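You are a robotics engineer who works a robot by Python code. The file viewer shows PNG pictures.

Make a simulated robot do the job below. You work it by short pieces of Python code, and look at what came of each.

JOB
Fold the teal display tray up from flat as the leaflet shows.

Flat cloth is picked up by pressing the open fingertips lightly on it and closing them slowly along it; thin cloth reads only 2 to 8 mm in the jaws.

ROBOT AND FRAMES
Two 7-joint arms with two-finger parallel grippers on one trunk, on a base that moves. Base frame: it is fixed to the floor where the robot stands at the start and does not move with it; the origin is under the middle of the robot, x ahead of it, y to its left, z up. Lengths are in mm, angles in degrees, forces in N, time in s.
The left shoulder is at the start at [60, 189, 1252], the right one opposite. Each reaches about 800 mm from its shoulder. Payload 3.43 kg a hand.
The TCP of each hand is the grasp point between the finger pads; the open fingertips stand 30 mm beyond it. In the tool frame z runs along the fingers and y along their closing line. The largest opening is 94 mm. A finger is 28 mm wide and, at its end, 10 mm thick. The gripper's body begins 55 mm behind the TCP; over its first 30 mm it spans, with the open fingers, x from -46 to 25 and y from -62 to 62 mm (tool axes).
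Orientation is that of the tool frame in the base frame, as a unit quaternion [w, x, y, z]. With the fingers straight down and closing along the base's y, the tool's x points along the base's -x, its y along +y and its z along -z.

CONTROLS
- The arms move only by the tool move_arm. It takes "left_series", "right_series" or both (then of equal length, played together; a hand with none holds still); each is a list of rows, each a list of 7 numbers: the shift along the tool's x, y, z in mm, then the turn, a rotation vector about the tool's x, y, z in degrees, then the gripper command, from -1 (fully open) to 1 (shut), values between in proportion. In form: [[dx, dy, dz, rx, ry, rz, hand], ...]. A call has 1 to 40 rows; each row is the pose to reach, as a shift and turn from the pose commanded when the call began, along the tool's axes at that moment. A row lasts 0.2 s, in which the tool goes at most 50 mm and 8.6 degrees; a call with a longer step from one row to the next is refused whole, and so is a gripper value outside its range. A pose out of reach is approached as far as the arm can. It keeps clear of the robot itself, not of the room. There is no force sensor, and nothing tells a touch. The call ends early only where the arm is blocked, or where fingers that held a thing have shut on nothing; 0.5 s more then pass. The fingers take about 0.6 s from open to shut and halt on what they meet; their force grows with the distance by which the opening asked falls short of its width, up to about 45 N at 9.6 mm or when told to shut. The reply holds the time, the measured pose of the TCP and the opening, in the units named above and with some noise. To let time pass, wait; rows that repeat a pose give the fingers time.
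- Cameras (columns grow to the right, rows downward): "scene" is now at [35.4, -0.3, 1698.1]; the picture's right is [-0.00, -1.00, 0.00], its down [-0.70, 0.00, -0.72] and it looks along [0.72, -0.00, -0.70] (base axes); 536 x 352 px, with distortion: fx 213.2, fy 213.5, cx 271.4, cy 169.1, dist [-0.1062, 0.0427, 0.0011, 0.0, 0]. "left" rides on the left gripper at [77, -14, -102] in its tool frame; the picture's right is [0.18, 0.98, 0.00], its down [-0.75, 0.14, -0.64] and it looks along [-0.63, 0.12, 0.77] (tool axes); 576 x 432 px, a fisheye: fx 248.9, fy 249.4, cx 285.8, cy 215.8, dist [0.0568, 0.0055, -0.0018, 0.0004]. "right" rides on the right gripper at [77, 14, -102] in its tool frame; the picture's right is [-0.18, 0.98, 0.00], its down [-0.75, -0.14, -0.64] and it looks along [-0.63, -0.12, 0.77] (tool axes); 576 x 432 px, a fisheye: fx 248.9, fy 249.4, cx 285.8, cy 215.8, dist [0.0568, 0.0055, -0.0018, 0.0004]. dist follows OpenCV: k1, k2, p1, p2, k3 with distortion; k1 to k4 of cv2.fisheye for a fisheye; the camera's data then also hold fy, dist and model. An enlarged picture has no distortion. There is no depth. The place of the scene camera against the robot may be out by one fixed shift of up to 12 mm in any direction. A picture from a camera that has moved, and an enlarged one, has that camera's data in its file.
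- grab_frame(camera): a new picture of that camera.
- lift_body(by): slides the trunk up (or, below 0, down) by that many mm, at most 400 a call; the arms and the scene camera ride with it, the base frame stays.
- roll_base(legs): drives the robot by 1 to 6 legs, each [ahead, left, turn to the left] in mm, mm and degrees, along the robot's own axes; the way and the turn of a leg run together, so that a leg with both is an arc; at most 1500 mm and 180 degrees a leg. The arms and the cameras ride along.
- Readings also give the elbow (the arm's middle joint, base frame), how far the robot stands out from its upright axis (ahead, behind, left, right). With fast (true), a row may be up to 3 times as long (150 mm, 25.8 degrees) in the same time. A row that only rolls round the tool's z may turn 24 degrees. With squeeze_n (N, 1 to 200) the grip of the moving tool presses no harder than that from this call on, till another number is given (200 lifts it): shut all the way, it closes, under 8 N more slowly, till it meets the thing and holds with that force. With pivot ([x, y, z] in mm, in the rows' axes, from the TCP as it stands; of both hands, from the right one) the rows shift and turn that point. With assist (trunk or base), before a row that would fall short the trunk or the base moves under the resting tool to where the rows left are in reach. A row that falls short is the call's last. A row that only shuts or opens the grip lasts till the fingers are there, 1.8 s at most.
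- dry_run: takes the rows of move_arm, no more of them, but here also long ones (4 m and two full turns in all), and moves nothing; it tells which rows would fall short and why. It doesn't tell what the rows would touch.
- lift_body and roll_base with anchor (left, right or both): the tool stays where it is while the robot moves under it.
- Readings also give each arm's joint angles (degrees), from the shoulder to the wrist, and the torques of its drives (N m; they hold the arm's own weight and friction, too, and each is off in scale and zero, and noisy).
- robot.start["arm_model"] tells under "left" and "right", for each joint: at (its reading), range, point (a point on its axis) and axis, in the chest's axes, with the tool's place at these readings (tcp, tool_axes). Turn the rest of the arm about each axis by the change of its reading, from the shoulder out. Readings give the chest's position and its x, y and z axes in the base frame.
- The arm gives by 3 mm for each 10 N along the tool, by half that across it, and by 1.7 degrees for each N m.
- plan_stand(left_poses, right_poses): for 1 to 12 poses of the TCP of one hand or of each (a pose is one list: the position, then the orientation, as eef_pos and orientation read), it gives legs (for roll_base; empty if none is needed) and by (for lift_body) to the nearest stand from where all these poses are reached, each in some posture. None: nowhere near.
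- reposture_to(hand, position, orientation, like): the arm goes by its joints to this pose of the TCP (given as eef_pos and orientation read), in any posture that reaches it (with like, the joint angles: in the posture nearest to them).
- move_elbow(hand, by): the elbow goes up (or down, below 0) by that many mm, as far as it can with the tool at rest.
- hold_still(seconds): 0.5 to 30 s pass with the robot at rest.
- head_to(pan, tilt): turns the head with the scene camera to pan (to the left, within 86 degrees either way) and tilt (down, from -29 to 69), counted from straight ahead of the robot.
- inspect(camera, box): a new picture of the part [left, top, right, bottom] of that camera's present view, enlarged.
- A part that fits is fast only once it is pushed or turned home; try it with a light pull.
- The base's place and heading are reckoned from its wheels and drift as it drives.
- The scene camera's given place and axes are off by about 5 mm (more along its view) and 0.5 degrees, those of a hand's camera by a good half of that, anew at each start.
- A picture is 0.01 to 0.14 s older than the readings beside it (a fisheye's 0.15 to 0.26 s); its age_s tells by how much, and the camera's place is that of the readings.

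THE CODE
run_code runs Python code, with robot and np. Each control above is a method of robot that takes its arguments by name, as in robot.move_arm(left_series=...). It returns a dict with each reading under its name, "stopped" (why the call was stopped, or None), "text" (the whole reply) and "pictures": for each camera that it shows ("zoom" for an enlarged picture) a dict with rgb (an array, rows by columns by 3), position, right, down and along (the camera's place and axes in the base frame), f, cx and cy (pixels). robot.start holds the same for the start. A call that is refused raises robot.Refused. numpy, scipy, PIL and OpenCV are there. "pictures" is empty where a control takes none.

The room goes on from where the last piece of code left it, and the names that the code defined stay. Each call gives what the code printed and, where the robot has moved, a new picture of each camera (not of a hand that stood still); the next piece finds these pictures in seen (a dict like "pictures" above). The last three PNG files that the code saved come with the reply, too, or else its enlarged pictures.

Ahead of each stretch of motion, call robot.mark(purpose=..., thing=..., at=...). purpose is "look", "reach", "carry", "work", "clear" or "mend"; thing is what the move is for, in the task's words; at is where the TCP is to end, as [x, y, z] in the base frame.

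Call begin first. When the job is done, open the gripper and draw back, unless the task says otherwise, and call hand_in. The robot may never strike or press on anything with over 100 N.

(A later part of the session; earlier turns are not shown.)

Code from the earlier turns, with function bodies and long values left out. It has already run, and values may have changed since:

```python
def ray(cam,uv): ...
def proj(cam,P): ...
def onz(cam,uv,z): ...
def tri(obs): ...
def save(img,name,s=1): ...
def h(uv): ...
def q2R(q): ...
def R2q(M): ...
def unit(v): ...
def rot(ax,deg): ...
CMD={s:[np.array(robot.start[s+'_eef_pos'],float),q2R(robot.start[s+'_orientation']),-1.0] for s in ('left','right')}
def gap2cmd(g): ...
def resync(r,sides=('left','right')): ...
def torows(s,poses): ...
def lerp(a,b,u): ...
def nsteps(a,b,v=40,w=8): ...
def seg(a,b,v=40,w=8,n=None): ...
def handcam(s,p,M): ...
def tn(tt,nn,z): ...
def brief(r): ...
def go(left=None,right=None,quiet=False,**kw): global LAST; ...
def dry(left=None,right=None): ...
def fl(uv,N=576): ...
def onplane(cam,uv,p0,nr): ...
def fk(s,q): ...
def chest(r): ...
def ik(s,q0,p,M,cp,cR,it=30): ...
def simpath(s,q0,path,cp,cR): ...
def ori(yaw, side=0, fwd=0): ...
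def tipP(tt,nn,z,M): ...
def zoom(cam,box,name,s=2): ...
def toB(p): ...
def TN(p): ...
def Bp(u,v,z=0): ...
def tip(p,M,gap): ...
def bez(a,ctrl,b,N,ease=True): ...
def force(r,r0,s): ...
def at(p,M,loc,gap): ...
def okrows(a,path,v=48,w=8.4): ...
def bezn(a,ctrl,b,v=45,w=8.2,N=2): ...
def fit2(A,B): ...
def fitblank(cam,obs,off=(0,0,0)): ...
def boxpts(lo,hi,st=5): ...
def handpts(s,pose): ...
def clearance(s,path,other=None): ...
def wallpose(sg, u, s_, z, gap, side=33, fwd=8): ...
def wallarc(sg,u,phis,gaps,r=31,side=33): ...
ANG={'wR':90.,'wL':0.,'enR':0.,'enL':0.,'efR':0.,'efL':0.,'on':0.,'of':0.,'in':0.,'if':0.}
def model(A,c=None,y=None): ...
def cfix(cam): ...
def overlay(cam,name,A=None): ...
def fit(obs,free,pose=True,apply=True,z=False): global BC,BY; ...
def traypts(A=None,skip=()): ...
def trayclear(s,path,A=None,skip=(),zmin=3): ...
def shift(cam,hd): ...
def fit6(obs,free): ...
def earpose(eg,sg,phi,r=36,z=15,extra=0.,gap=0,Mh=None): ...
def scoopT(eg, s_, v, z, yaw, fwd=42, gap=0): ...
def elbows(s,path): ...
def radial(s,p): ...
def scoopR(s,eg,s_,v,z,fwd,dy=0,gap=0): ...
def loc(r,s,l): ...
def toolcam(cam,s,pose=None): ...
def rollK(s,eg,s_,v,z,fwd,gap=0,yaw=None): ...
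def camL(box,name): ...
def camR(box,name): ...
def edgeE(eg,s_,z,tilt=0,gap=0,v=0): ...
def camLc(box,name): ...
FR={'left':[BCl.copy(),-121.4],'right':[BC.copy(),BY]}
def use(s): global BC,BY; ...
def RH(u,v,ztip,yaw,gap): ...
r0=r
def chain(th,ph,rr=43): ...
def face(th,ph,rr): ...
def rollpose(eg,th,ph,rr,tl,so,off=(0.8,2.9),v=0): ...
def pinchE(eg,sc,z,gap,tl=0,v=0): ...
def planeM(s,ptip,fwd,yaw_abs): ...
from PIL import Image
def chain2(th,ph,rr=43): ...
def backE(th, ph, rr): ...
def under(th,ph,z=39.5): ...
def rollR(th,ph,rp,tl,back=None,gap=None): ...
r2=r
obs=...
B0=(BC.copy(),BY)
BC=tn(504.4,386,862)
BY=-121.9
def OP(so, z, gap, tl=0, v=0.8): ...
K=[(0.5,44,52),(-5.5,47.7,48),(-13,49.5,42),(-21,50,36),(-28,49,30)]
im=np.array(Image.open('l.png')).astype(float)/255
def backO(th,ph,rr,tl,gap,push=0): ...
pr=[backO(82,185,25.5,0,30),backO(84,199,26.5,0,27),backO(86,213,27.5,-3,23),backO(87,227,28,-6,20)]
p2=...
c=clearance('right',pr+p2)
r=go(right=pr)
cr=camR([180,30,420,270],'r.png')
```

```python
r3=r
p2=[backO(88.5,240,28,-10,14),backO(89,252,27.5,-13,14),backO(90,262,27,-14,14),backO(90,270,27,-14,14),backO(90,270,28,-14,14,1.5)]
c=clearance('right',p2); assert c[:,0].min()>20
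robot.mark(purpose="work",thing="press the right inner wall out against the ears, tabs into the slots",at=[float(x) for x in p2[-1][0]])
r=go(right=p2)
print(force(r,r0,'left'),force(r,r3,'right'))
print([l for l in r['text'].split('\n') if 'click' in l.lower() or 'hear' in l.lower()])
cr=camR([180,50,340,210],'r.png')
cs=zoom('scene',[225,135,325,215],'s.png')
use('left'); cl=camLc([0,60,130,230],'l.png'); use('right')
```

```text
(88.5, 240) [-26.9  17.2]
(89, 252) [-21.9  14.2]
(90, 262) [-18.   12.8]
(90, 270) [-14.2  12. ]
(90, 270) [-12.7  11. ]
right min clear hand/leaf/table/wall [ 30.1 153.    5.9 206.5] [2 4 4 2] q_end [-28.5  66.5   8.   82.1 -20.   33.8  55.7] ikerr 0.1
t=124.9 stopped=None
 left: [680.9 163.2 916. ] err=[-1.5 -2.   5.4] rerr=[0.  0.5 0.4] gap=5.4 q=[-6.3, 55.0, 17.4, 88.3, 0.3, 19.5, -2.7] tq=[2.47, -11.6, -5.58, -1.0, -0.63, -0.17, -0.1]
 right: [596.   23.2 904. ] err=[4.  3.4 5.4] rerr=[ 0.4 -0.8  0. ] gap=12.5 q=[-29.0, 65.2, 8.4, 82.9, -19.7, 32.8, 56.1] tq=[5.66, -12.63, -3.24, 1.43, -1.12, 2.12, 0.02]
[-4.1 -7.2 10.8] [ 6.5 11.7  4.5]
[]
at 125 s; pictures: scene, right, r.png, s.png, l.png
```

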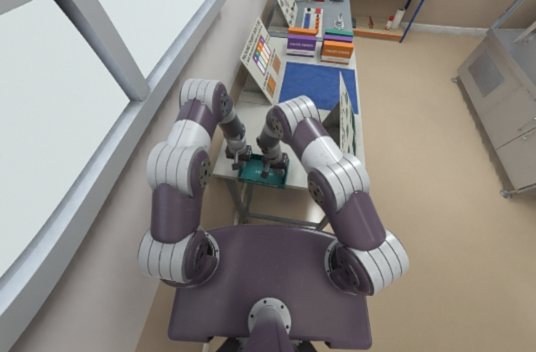

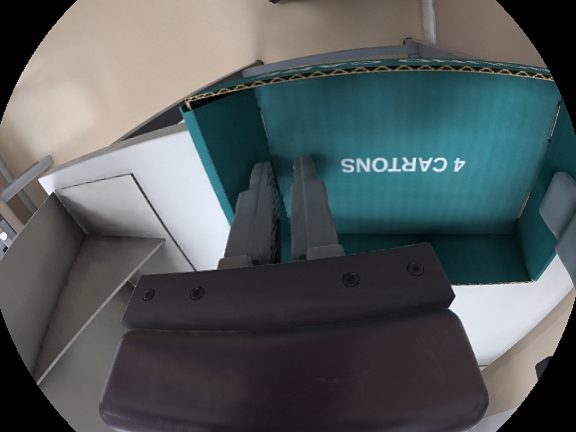

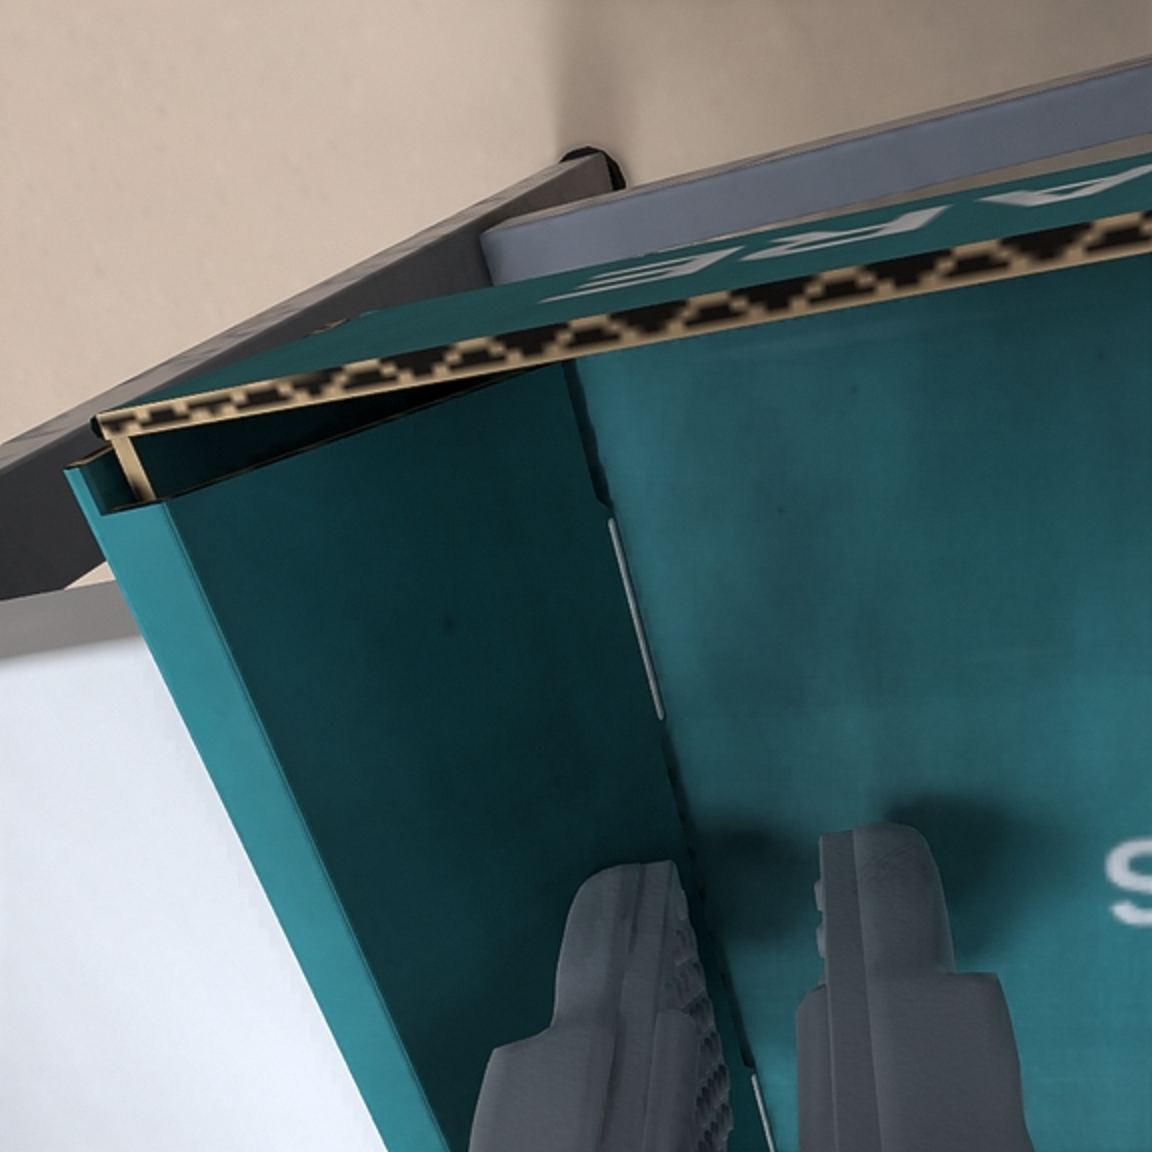

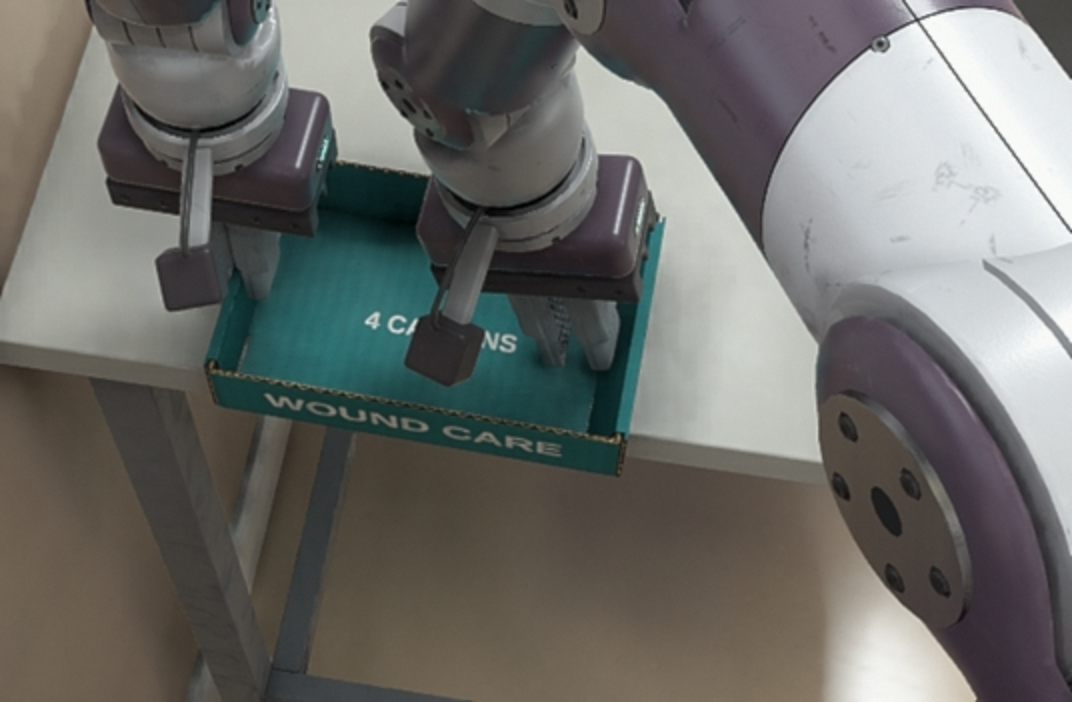

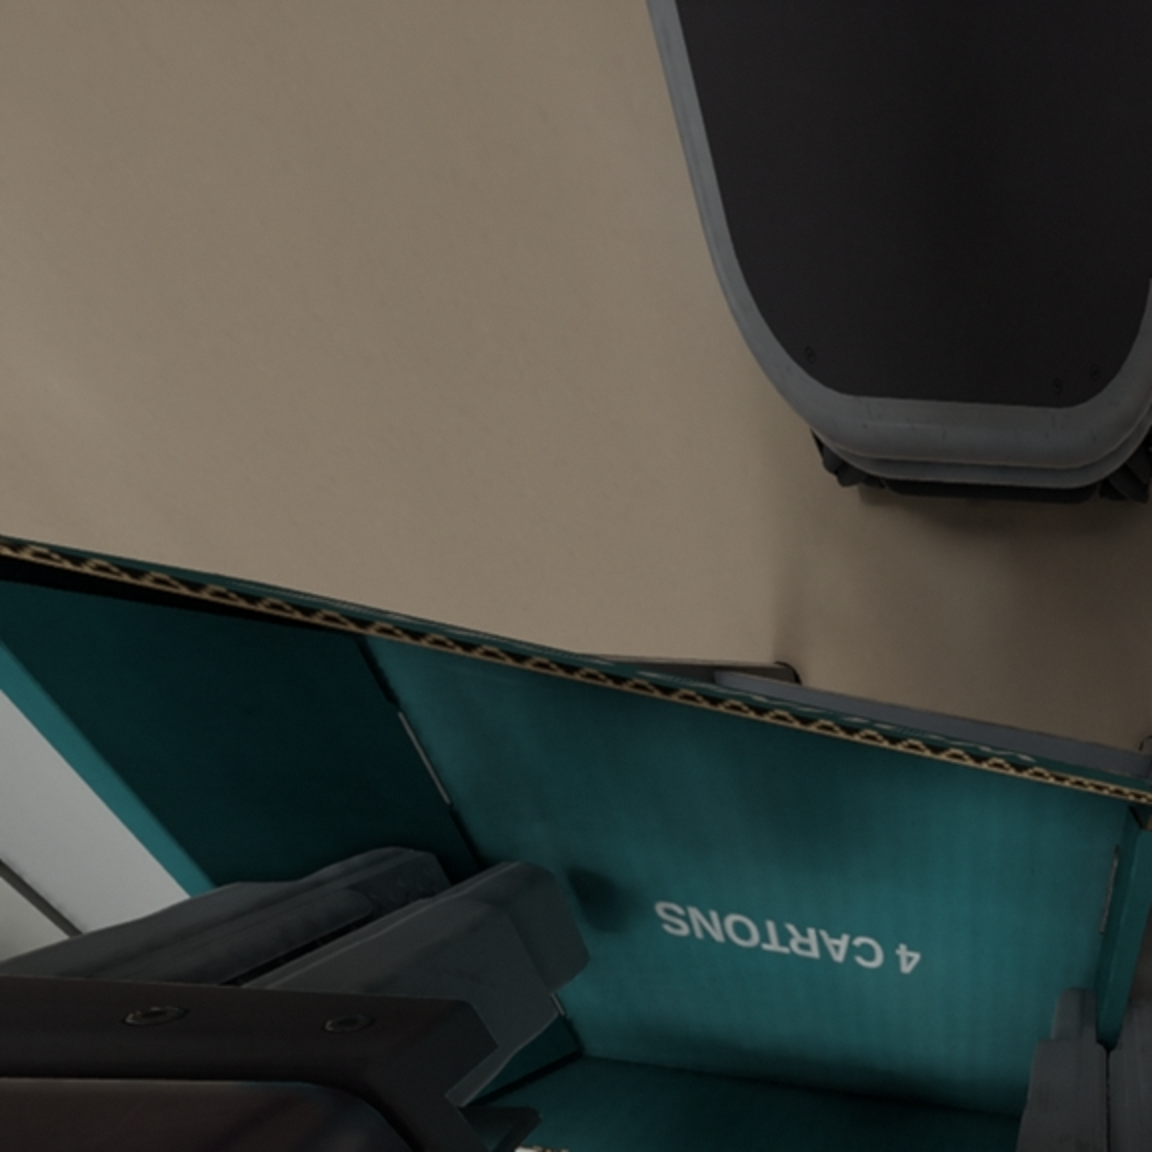

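```python
p2=[backO(90,270,24.5,-14,14,2.0),backO(90,270,23,-14,14,3.5),backO(90,270,22.5,-14,14,5.0)]
robot.mark(purpose="work",thing="press the right inner wall out against the ears, tabs into the slots",at=[float(x) for x in p2[-1][0]])
r=go(right=p2)
print(force(r,r0,'left'),force(r,r3,'right'))
print([l for l in r['text'].split('\n') if 'click' in l.lower() or 'hear' in l.lower()])
cr=camR([180,50,340,210],'r.png')
cs=zoom('scene',[225,135,325,215],'s.png')
use('left'); cl=camLc([0,60,130,230],'l.png'); use('right')
```

```text
(90, 270) [-12.2  14.5]
(90, 270) [-10.7  16. ]
(90, 270) [-9.2 16.5]
t=125.7 stopped=None
 left: [680.9 162.6 916.8] err=[-1.5 -2.6  6.2] rerr=[-0.4  0.6  0.4] gap=5.5 q=[-6.3, 55.0, 17.4, 88.3, 1.8, 19.5, -4.1] tq=[5.08, -11.44, -5.65, -1.09, -1.41, -0.19, -0.13]
 right: [594.3  20.6 906.9] err=[4.1 3.7 2.8] rerr=[ 0.9 -1.3  0.1] gap=11.8 q=[-28.5, 64.2, 8.7, 84.0, -19.6, 32.0, 55.6] tq=[7.52, -13.68, -3.6, 2.2, -1.52, 2.99, -0.07]
[ -8.3 -15.3  10.1] [ 8.3 15.5  0.5]
[]
at 126 s; pictures: scene, right, r.png, s.png, l.png
```

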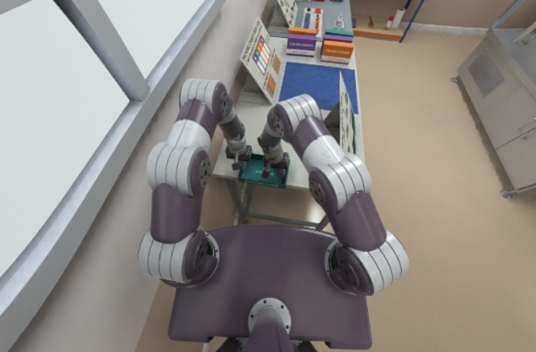

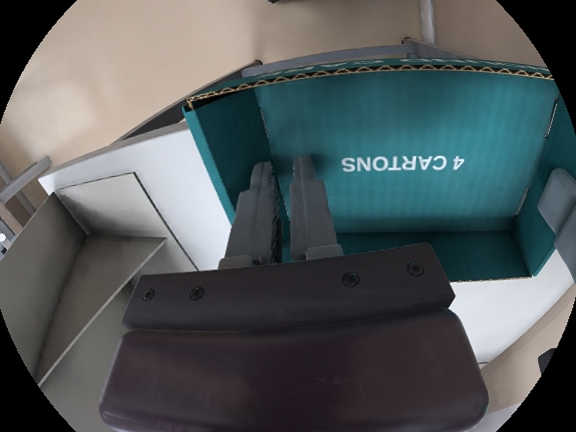

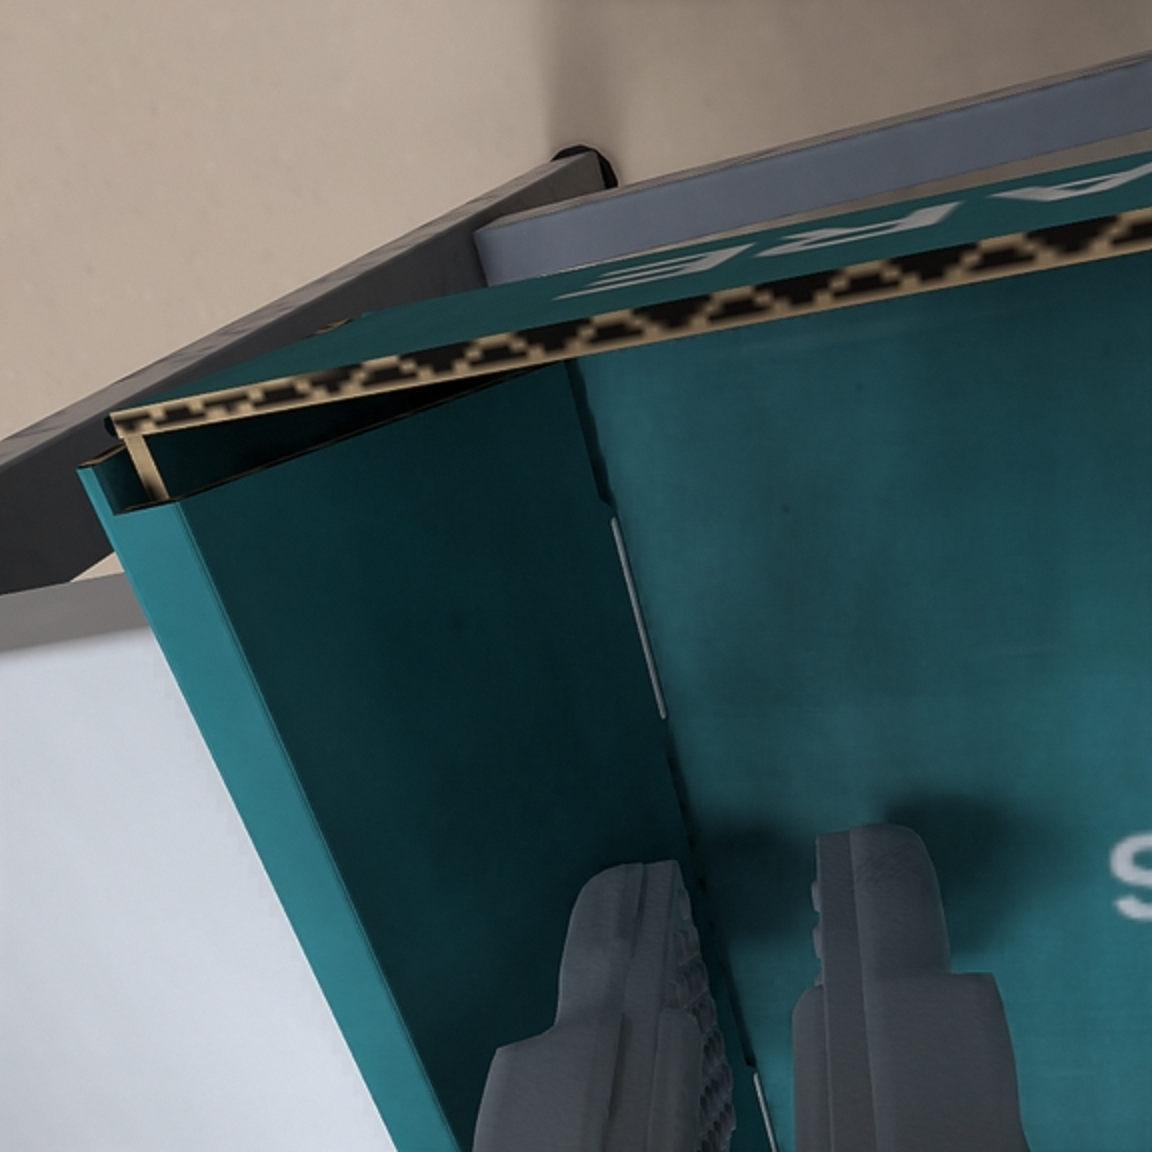

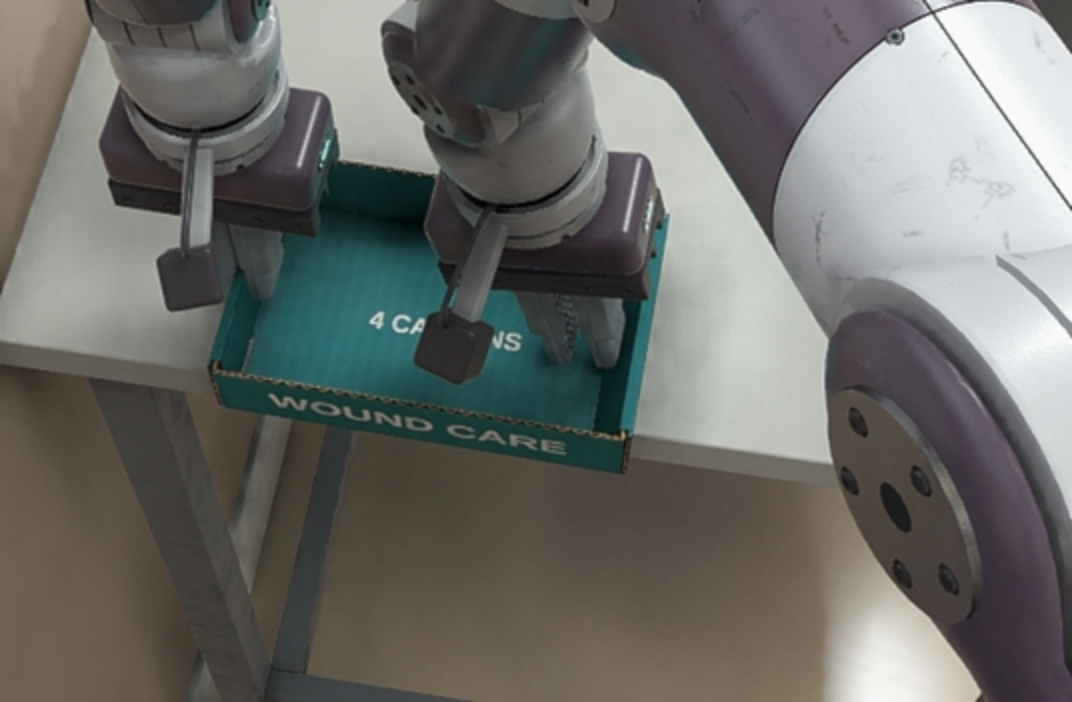

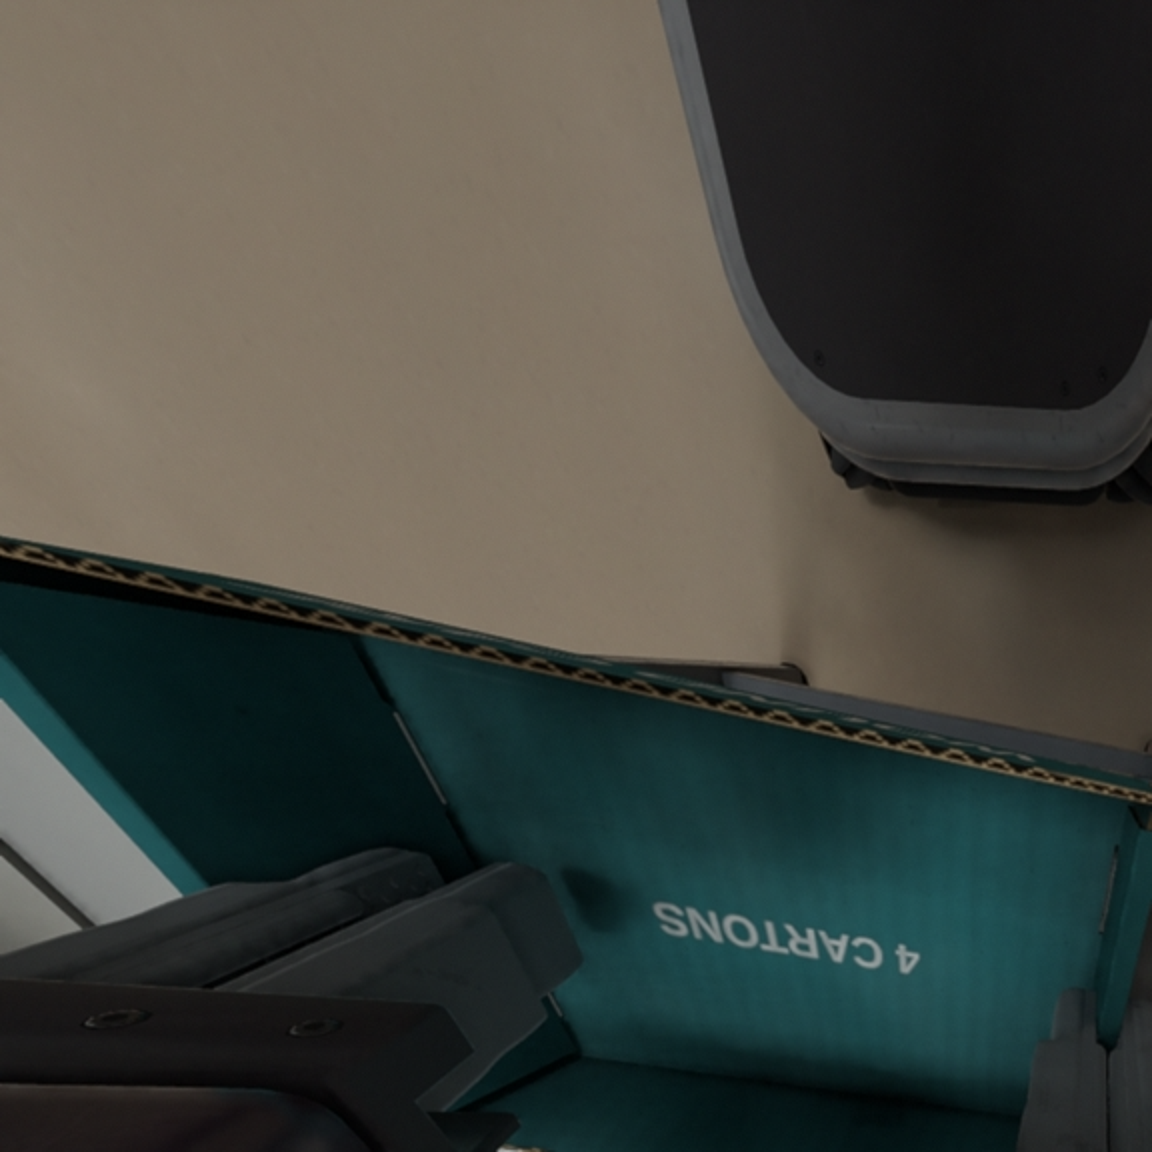

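```python
def bright(n,g=1.8,p=0.6):
    im=np.array(Image.open(n)).astype(float)/255
    Image.fromarray((np.clip(im*g,0,1)**p*255).astype(np.uint8)).save(n)
cr2=camR([235,75,295,145],'r2.png'); bright('r2.png')
cs2=zoom('scene',[276,154,298,172],'s2.png'); bright('s2.png',1.3,0.7)
cs3=zoom('scene',[272,174,294,192],'s3.png'); bright('s3.png',1.3,0.7)
ANG.update(of=88); ANG['if']=168
obs=[(cr,{'fRo1':(84,468),'fRi1':(176,505),'fRt0':(599,497),'fRt3':(663,738),'fLt3':(742,1062),'fRw':(116,426)})]
fit(obs,['wR','of','if'],pose=True,apply=False,z=True)
```

```text
centre [506.2 376.7 859.7] yaw -120.99 {'wR': np.float64(87.9), 'of': np.float64(91.0), 'if': np.float64(158.1)} res [1.2 1.1 0.3 0.5 0.3 0. ]
at 126 s; pictures: r2.png, s2.png, s3.png
```

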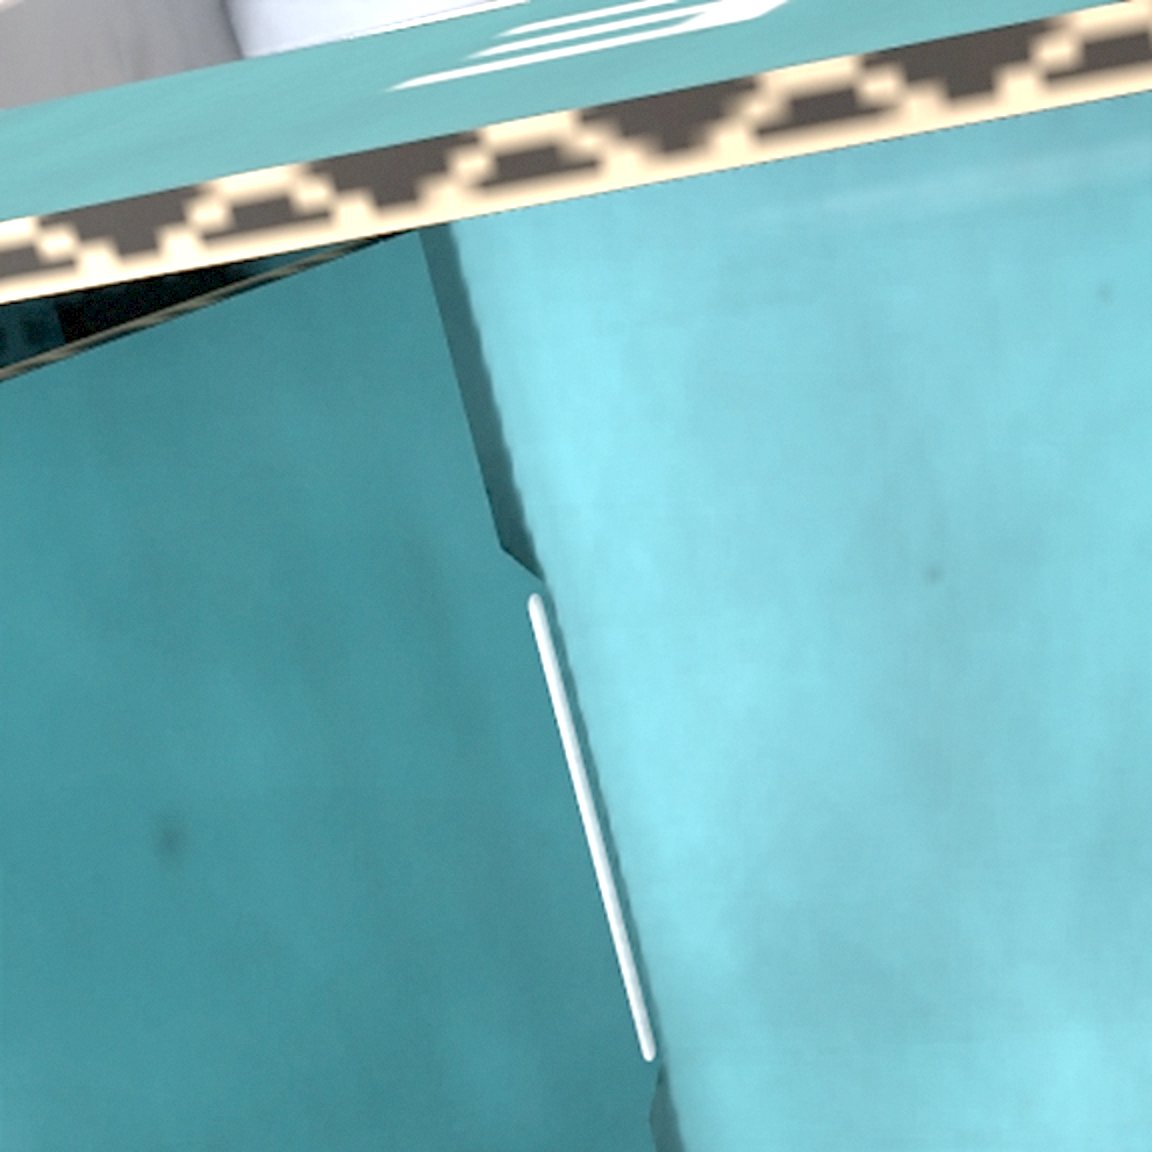

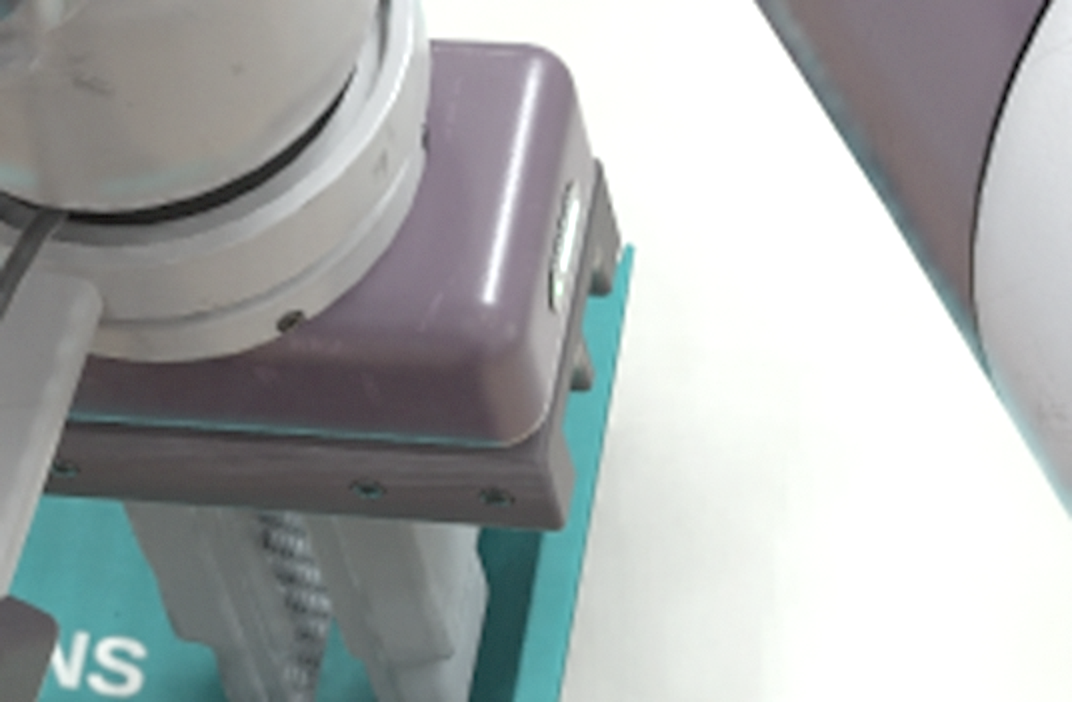

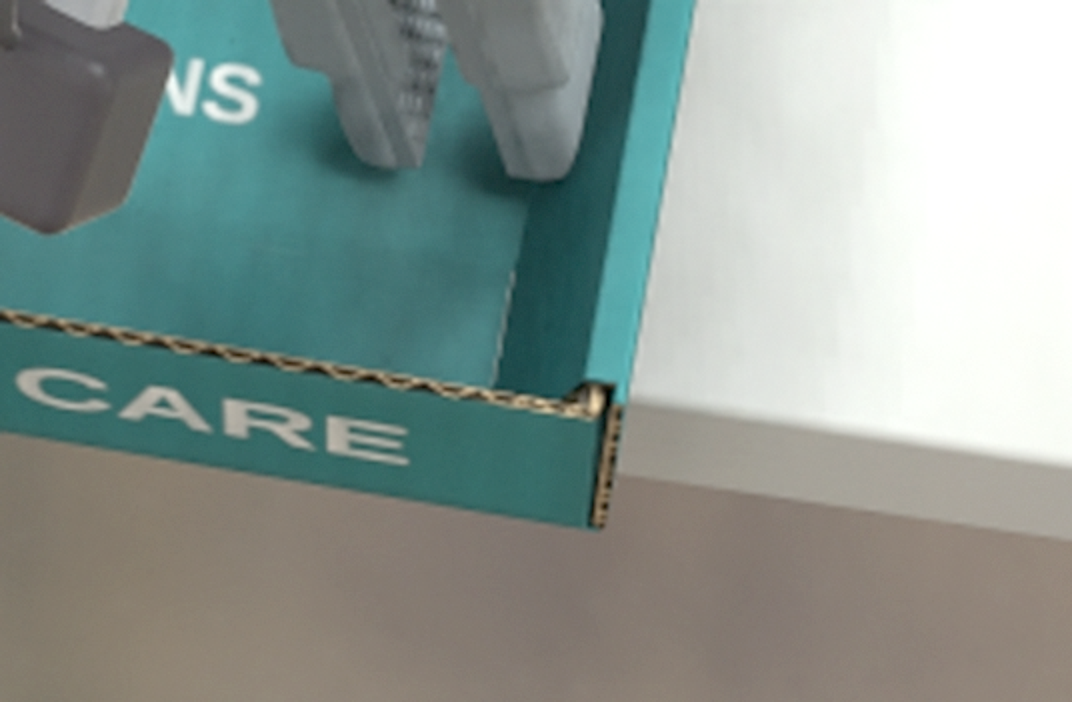

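```python
p2=[OP(-17,13.5,10,-13),OP(-24,11,3,-12),OP(-27.5,6,0,-12),OP(-28.5,1.8,0,-12),OP(-24,1.5,0,-12),OP(-18.5,1.8,0,-12),OP(-13.5,2.3,0,-12),OP(-9,2.8,0,-12)]
print(dry(right=p2)); c=clearance('right',p2); assert c[:,0].min()>20
robot.mark(purpose="mend",thing="press the right inner wall's foot out, tabs into the slots",at=[float(x) for x in p2[5][0]])
r=go(right=p2[:6])
fr=force(r,r3,'right'); print(force(r,r0,'left'),fr)
cr=camR([180,50,340,210],'r.png')
cs=zoom('scene',[225,135,325,215],'s.png')
```

```text
every row is in reach
right min clear hand/leaf/table/wall [ 36.  147.4   1.1 212.6] [3 7 4 3] q_end [-26.5  65.3   9.5  84.2 -19.8  29.6  54. ] ikerr 0.1
t=127.2 stopped=None
 left: [681.3 163.8 915.9] err=[-1.1 -1.4  5.3] rerr=[-0.3  0.3  0.4] gap=5.2 q=[-6.2, 55.0, 17.4, 88.3, 1.0, 19.4, -3.5] tq=[2.23, -11.39, -5.56, -1.12, -0.75, -0.33, -0.02]
 right: [592.1  20.8 893.9] err=[1.6 3.4 1.6] rerr=[ 0.3 -0.9  0.2] gap=0.0 q=[-28.0, 65.3, 9.4, 83.4, -19.0, 29.7, 54.6] tq=[3.75, -15.34, -5.19, 0.39, -0.7, 1.63, -0.09]
[-5.1 -7.9 11.8] [ 5.5  7.  -0. ]
at 127 s; pictures: scene, right, r.png, s.png
```

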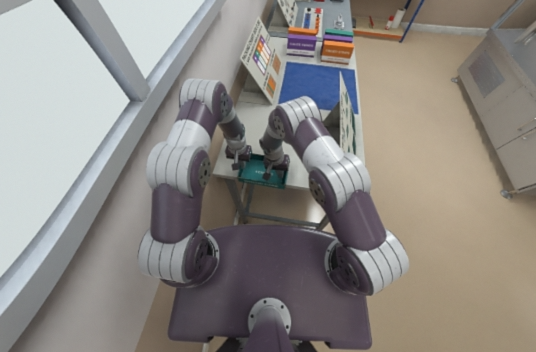

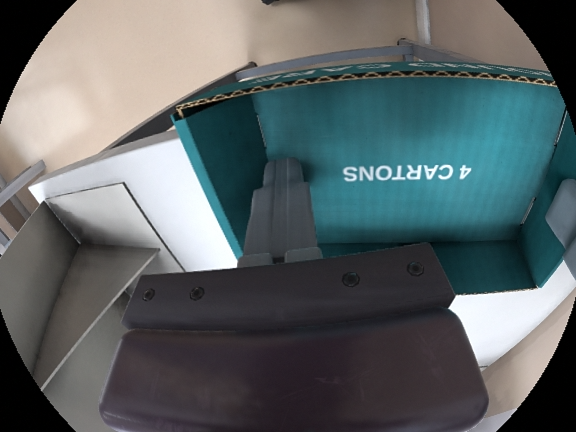

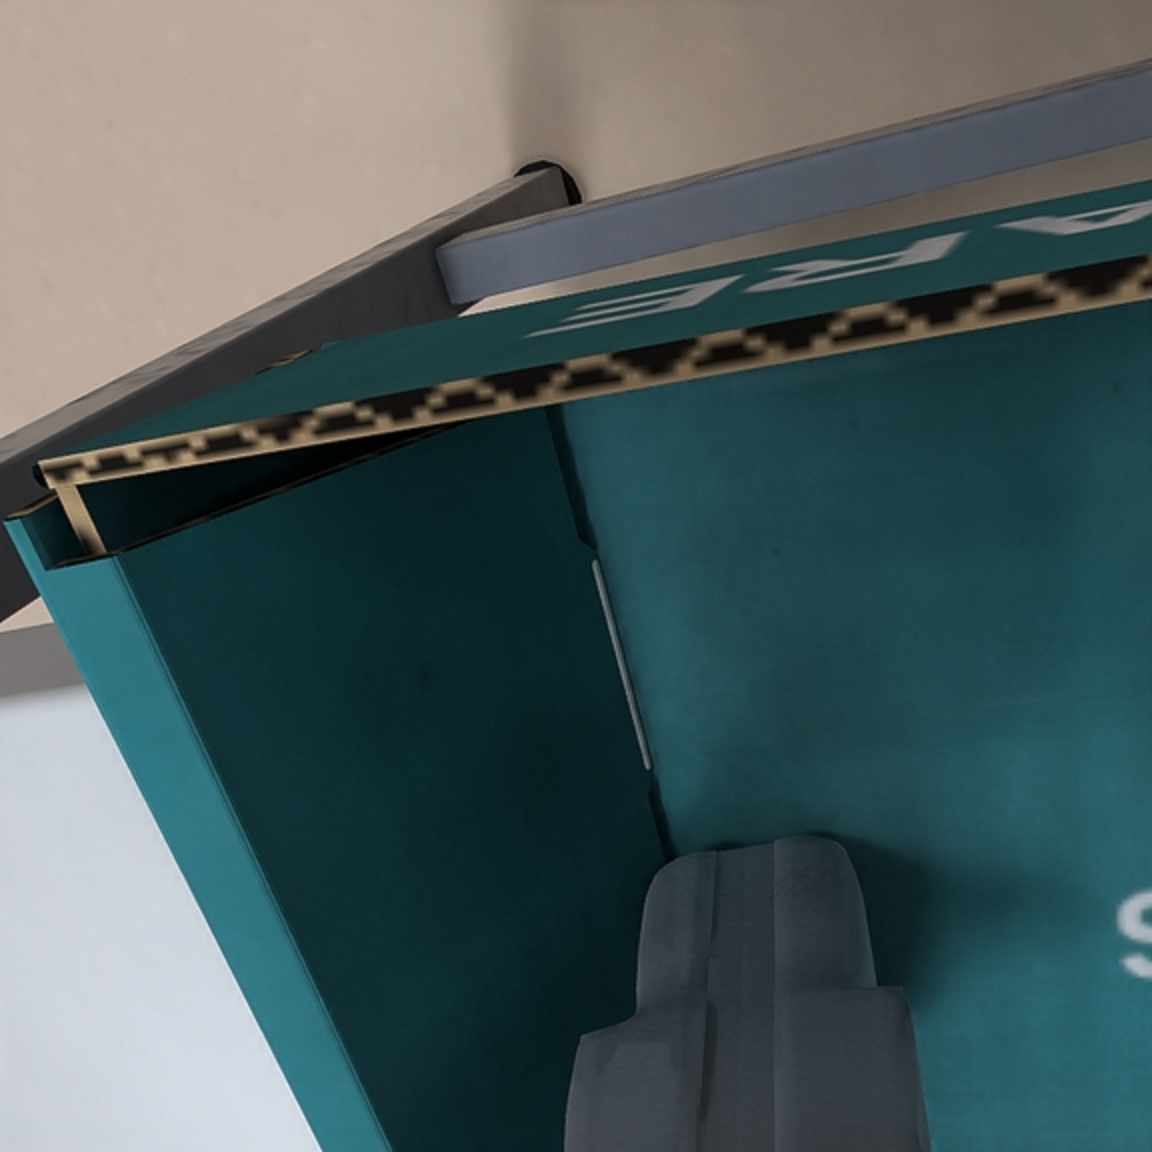

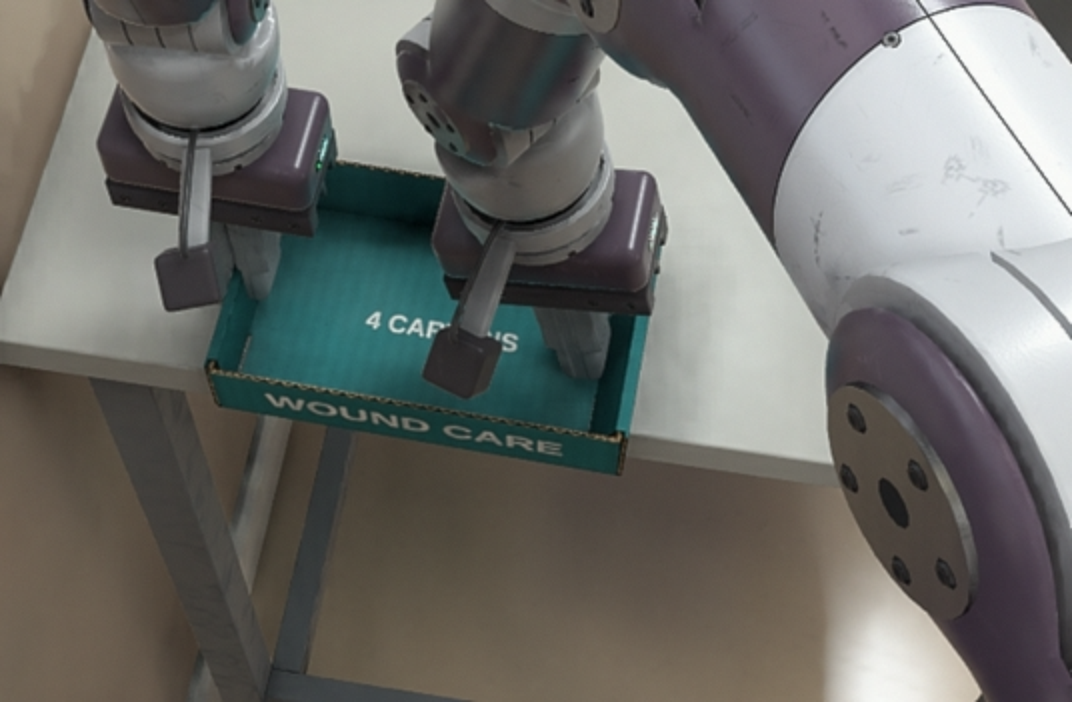

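```python
p3=[OP(-16,2.3,0,-12),OP(-13.5,3,0,-12)]
robot.mark(purpose="work",thing="press the right inner wall's foot out, tabs into the slots",at=[float(x) for x in p3[-1][0]])
r=go(right=p3)
fr=force(r,r3,'right'); print(force(r,r0,'left'),fr)
cr=camR([180,50,340,210],'r.png')
cs=zoom('scene',[225,135,325,215],'s.png')
use('left'); cl=camLc([0,60,130,230],'l.png'); use('right')
```

```text
t=128.1 stopped=None
 left: [681.  163.6 915.9] err=[-1.4 -1.6  5.3] rerr=[-0.2  0.3  0.3] gap=5.2 q=[-6.2, 54.9, 17.4, 88.4, 0.7, 19.4, -3.3] tq=[1.75, -11.5, -6.02, -1.42, -0.51, -0.2, 0.05]
 right: [589.2  14.9 895.2] err=[1.3 1.7 1.7] rerr=[ 0.2 -0.7  0.2] gap=0.0 q=[-27.4, 64.8, 9.9, 84.3, -19.6, 29.0, 54.6] tq=[2.29, -14.99, -6.4, -1.17, -0.47, 1.17, 0.0]
[-3.6 -5.7 10. ] [ 3.8  4.4 -1. ]
at 128 s; pictures: scene, right, r.png, s.png, l.png
```

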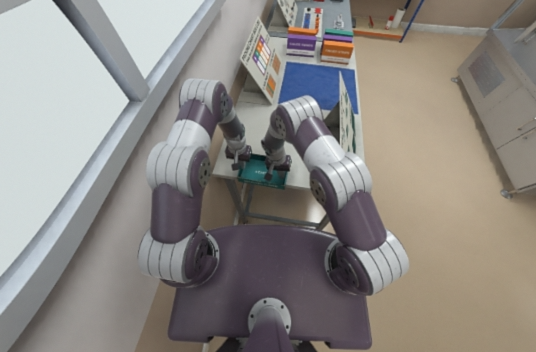

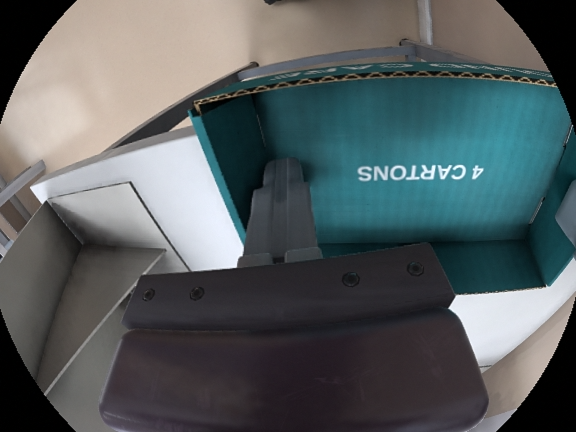

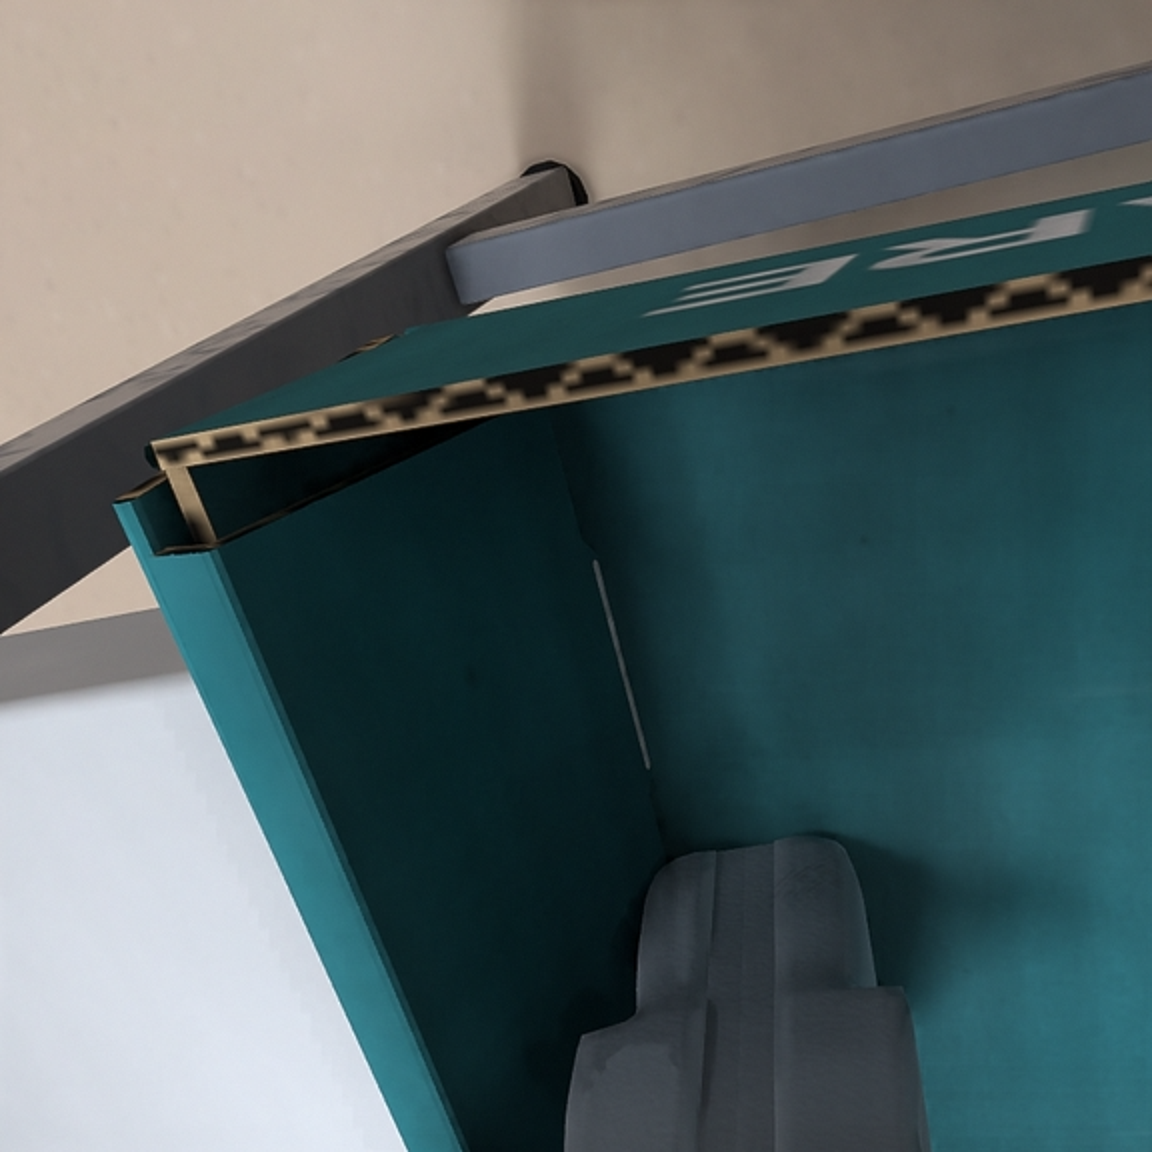

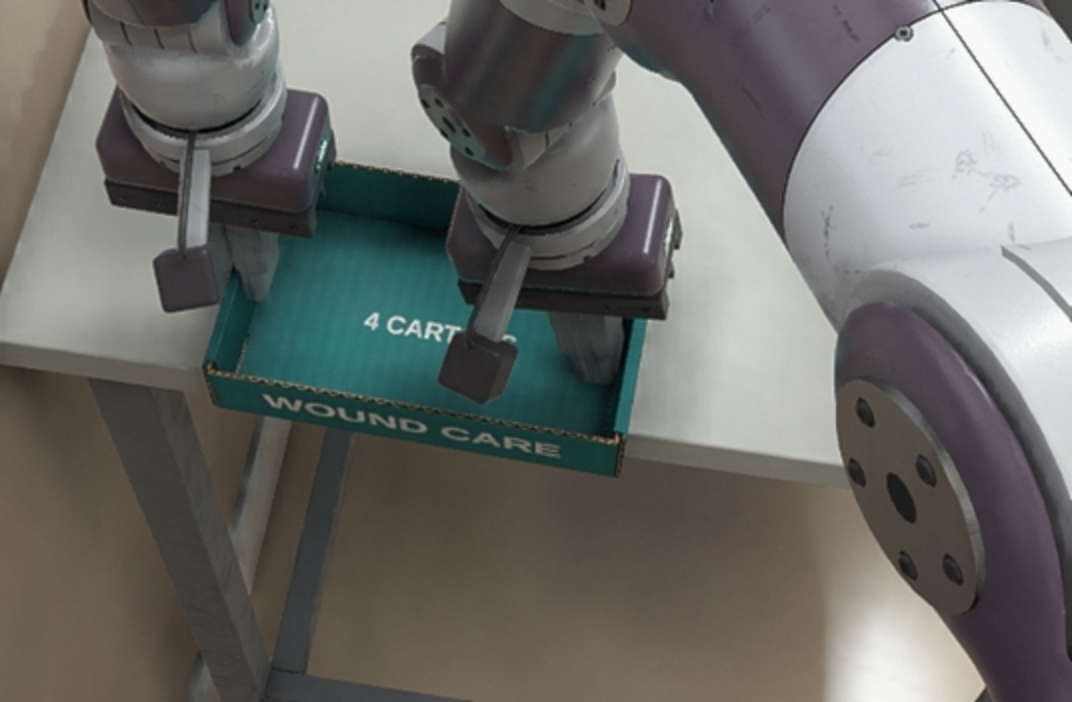

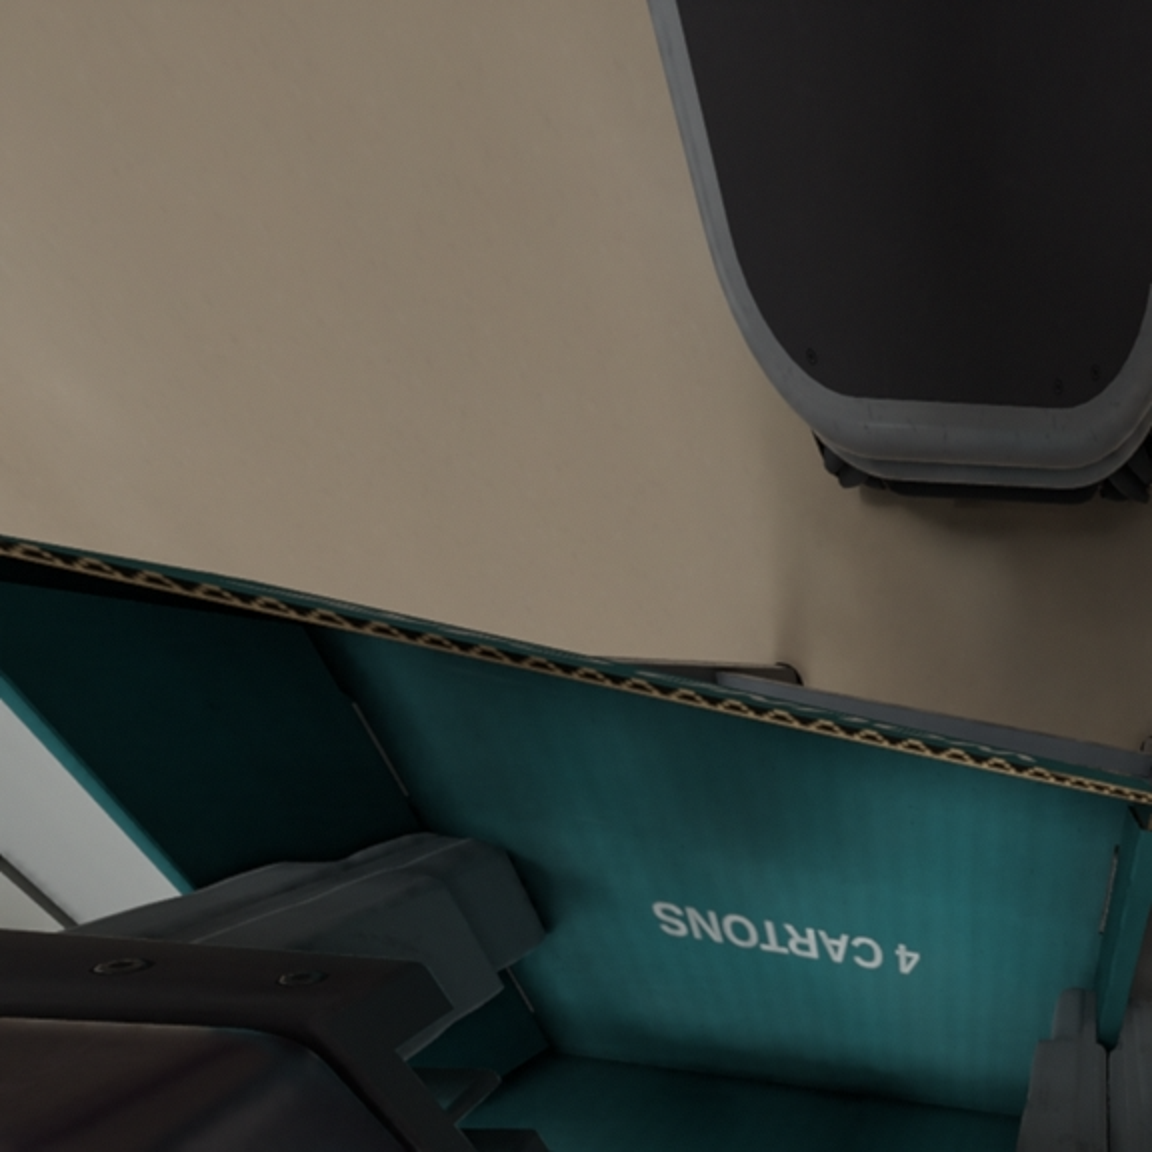

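```python
p3=[OP(-10.5,3.3,0,-14),OP(-7.5,3.3,0,-15),OP(-5.5,2.8,0,-15)]
c=clearance('right',p3); assert c[:,0].min()>20
robot.mark(purpose="work",thing="press the right inner wall's foot out, tabs into the slots",at=[float(x) for x in p3[-1][0]])
r=go(right=p3)
fr=force(r,r3,'right'); print(force(r,r0,'left'),fr)
print([l for l in r['text'].split('\n') if 'click' in l.lower() or 'hear' in l.lower()])
cr=camR([190,70,330,210],'r.png'); bright('r.png',1.5,0.7)
cs=zoom('scene',[225,135,325,215],'s.png')
use('left'); cl=camLc([0,60,130,230],'l.png'); use('right'); bright('l.png',1.6,0.65)
```

```text
right min clear hand/leaf/table/wall [ 43.6 145.9   1.9 220.1] [1 2 2 1] q_end [-27.4  66.2   9.5  82.6 -22.4  32.8  57.1] ikerr 0.1
t=129.3 stopped=None
 left: [681.1 163.7 915.9] err=[-1.3 -1.5  5.3] rerr=[-0.2  0.4  0.2] gap=5.2 q=[-6.2, 55.0, 17.4, 88.4, 1.1, 19.4, -3.6] tq=[2.17, -11.48, -5.92, -1.39, -0.73, -0.22, 0.0]
 right: [587.4  11.3 895. ] err=[3.  3.6 2. ] rerr=[ 0.6 -0.8  0.3] gap=0.0 q=[-27.8, 65.3, 9.7, 83.3, -22.3, 31.8, 57.2] tq=[4.04, -15.14, -4.96, 0.27, -0.91, 1.87, 0.01]
[-4.7 -7.8 10.2] [ 5.5  9.  -0.1]
[]
at 129 s; pictures: scene, right, r.png, s.png, l.png
```

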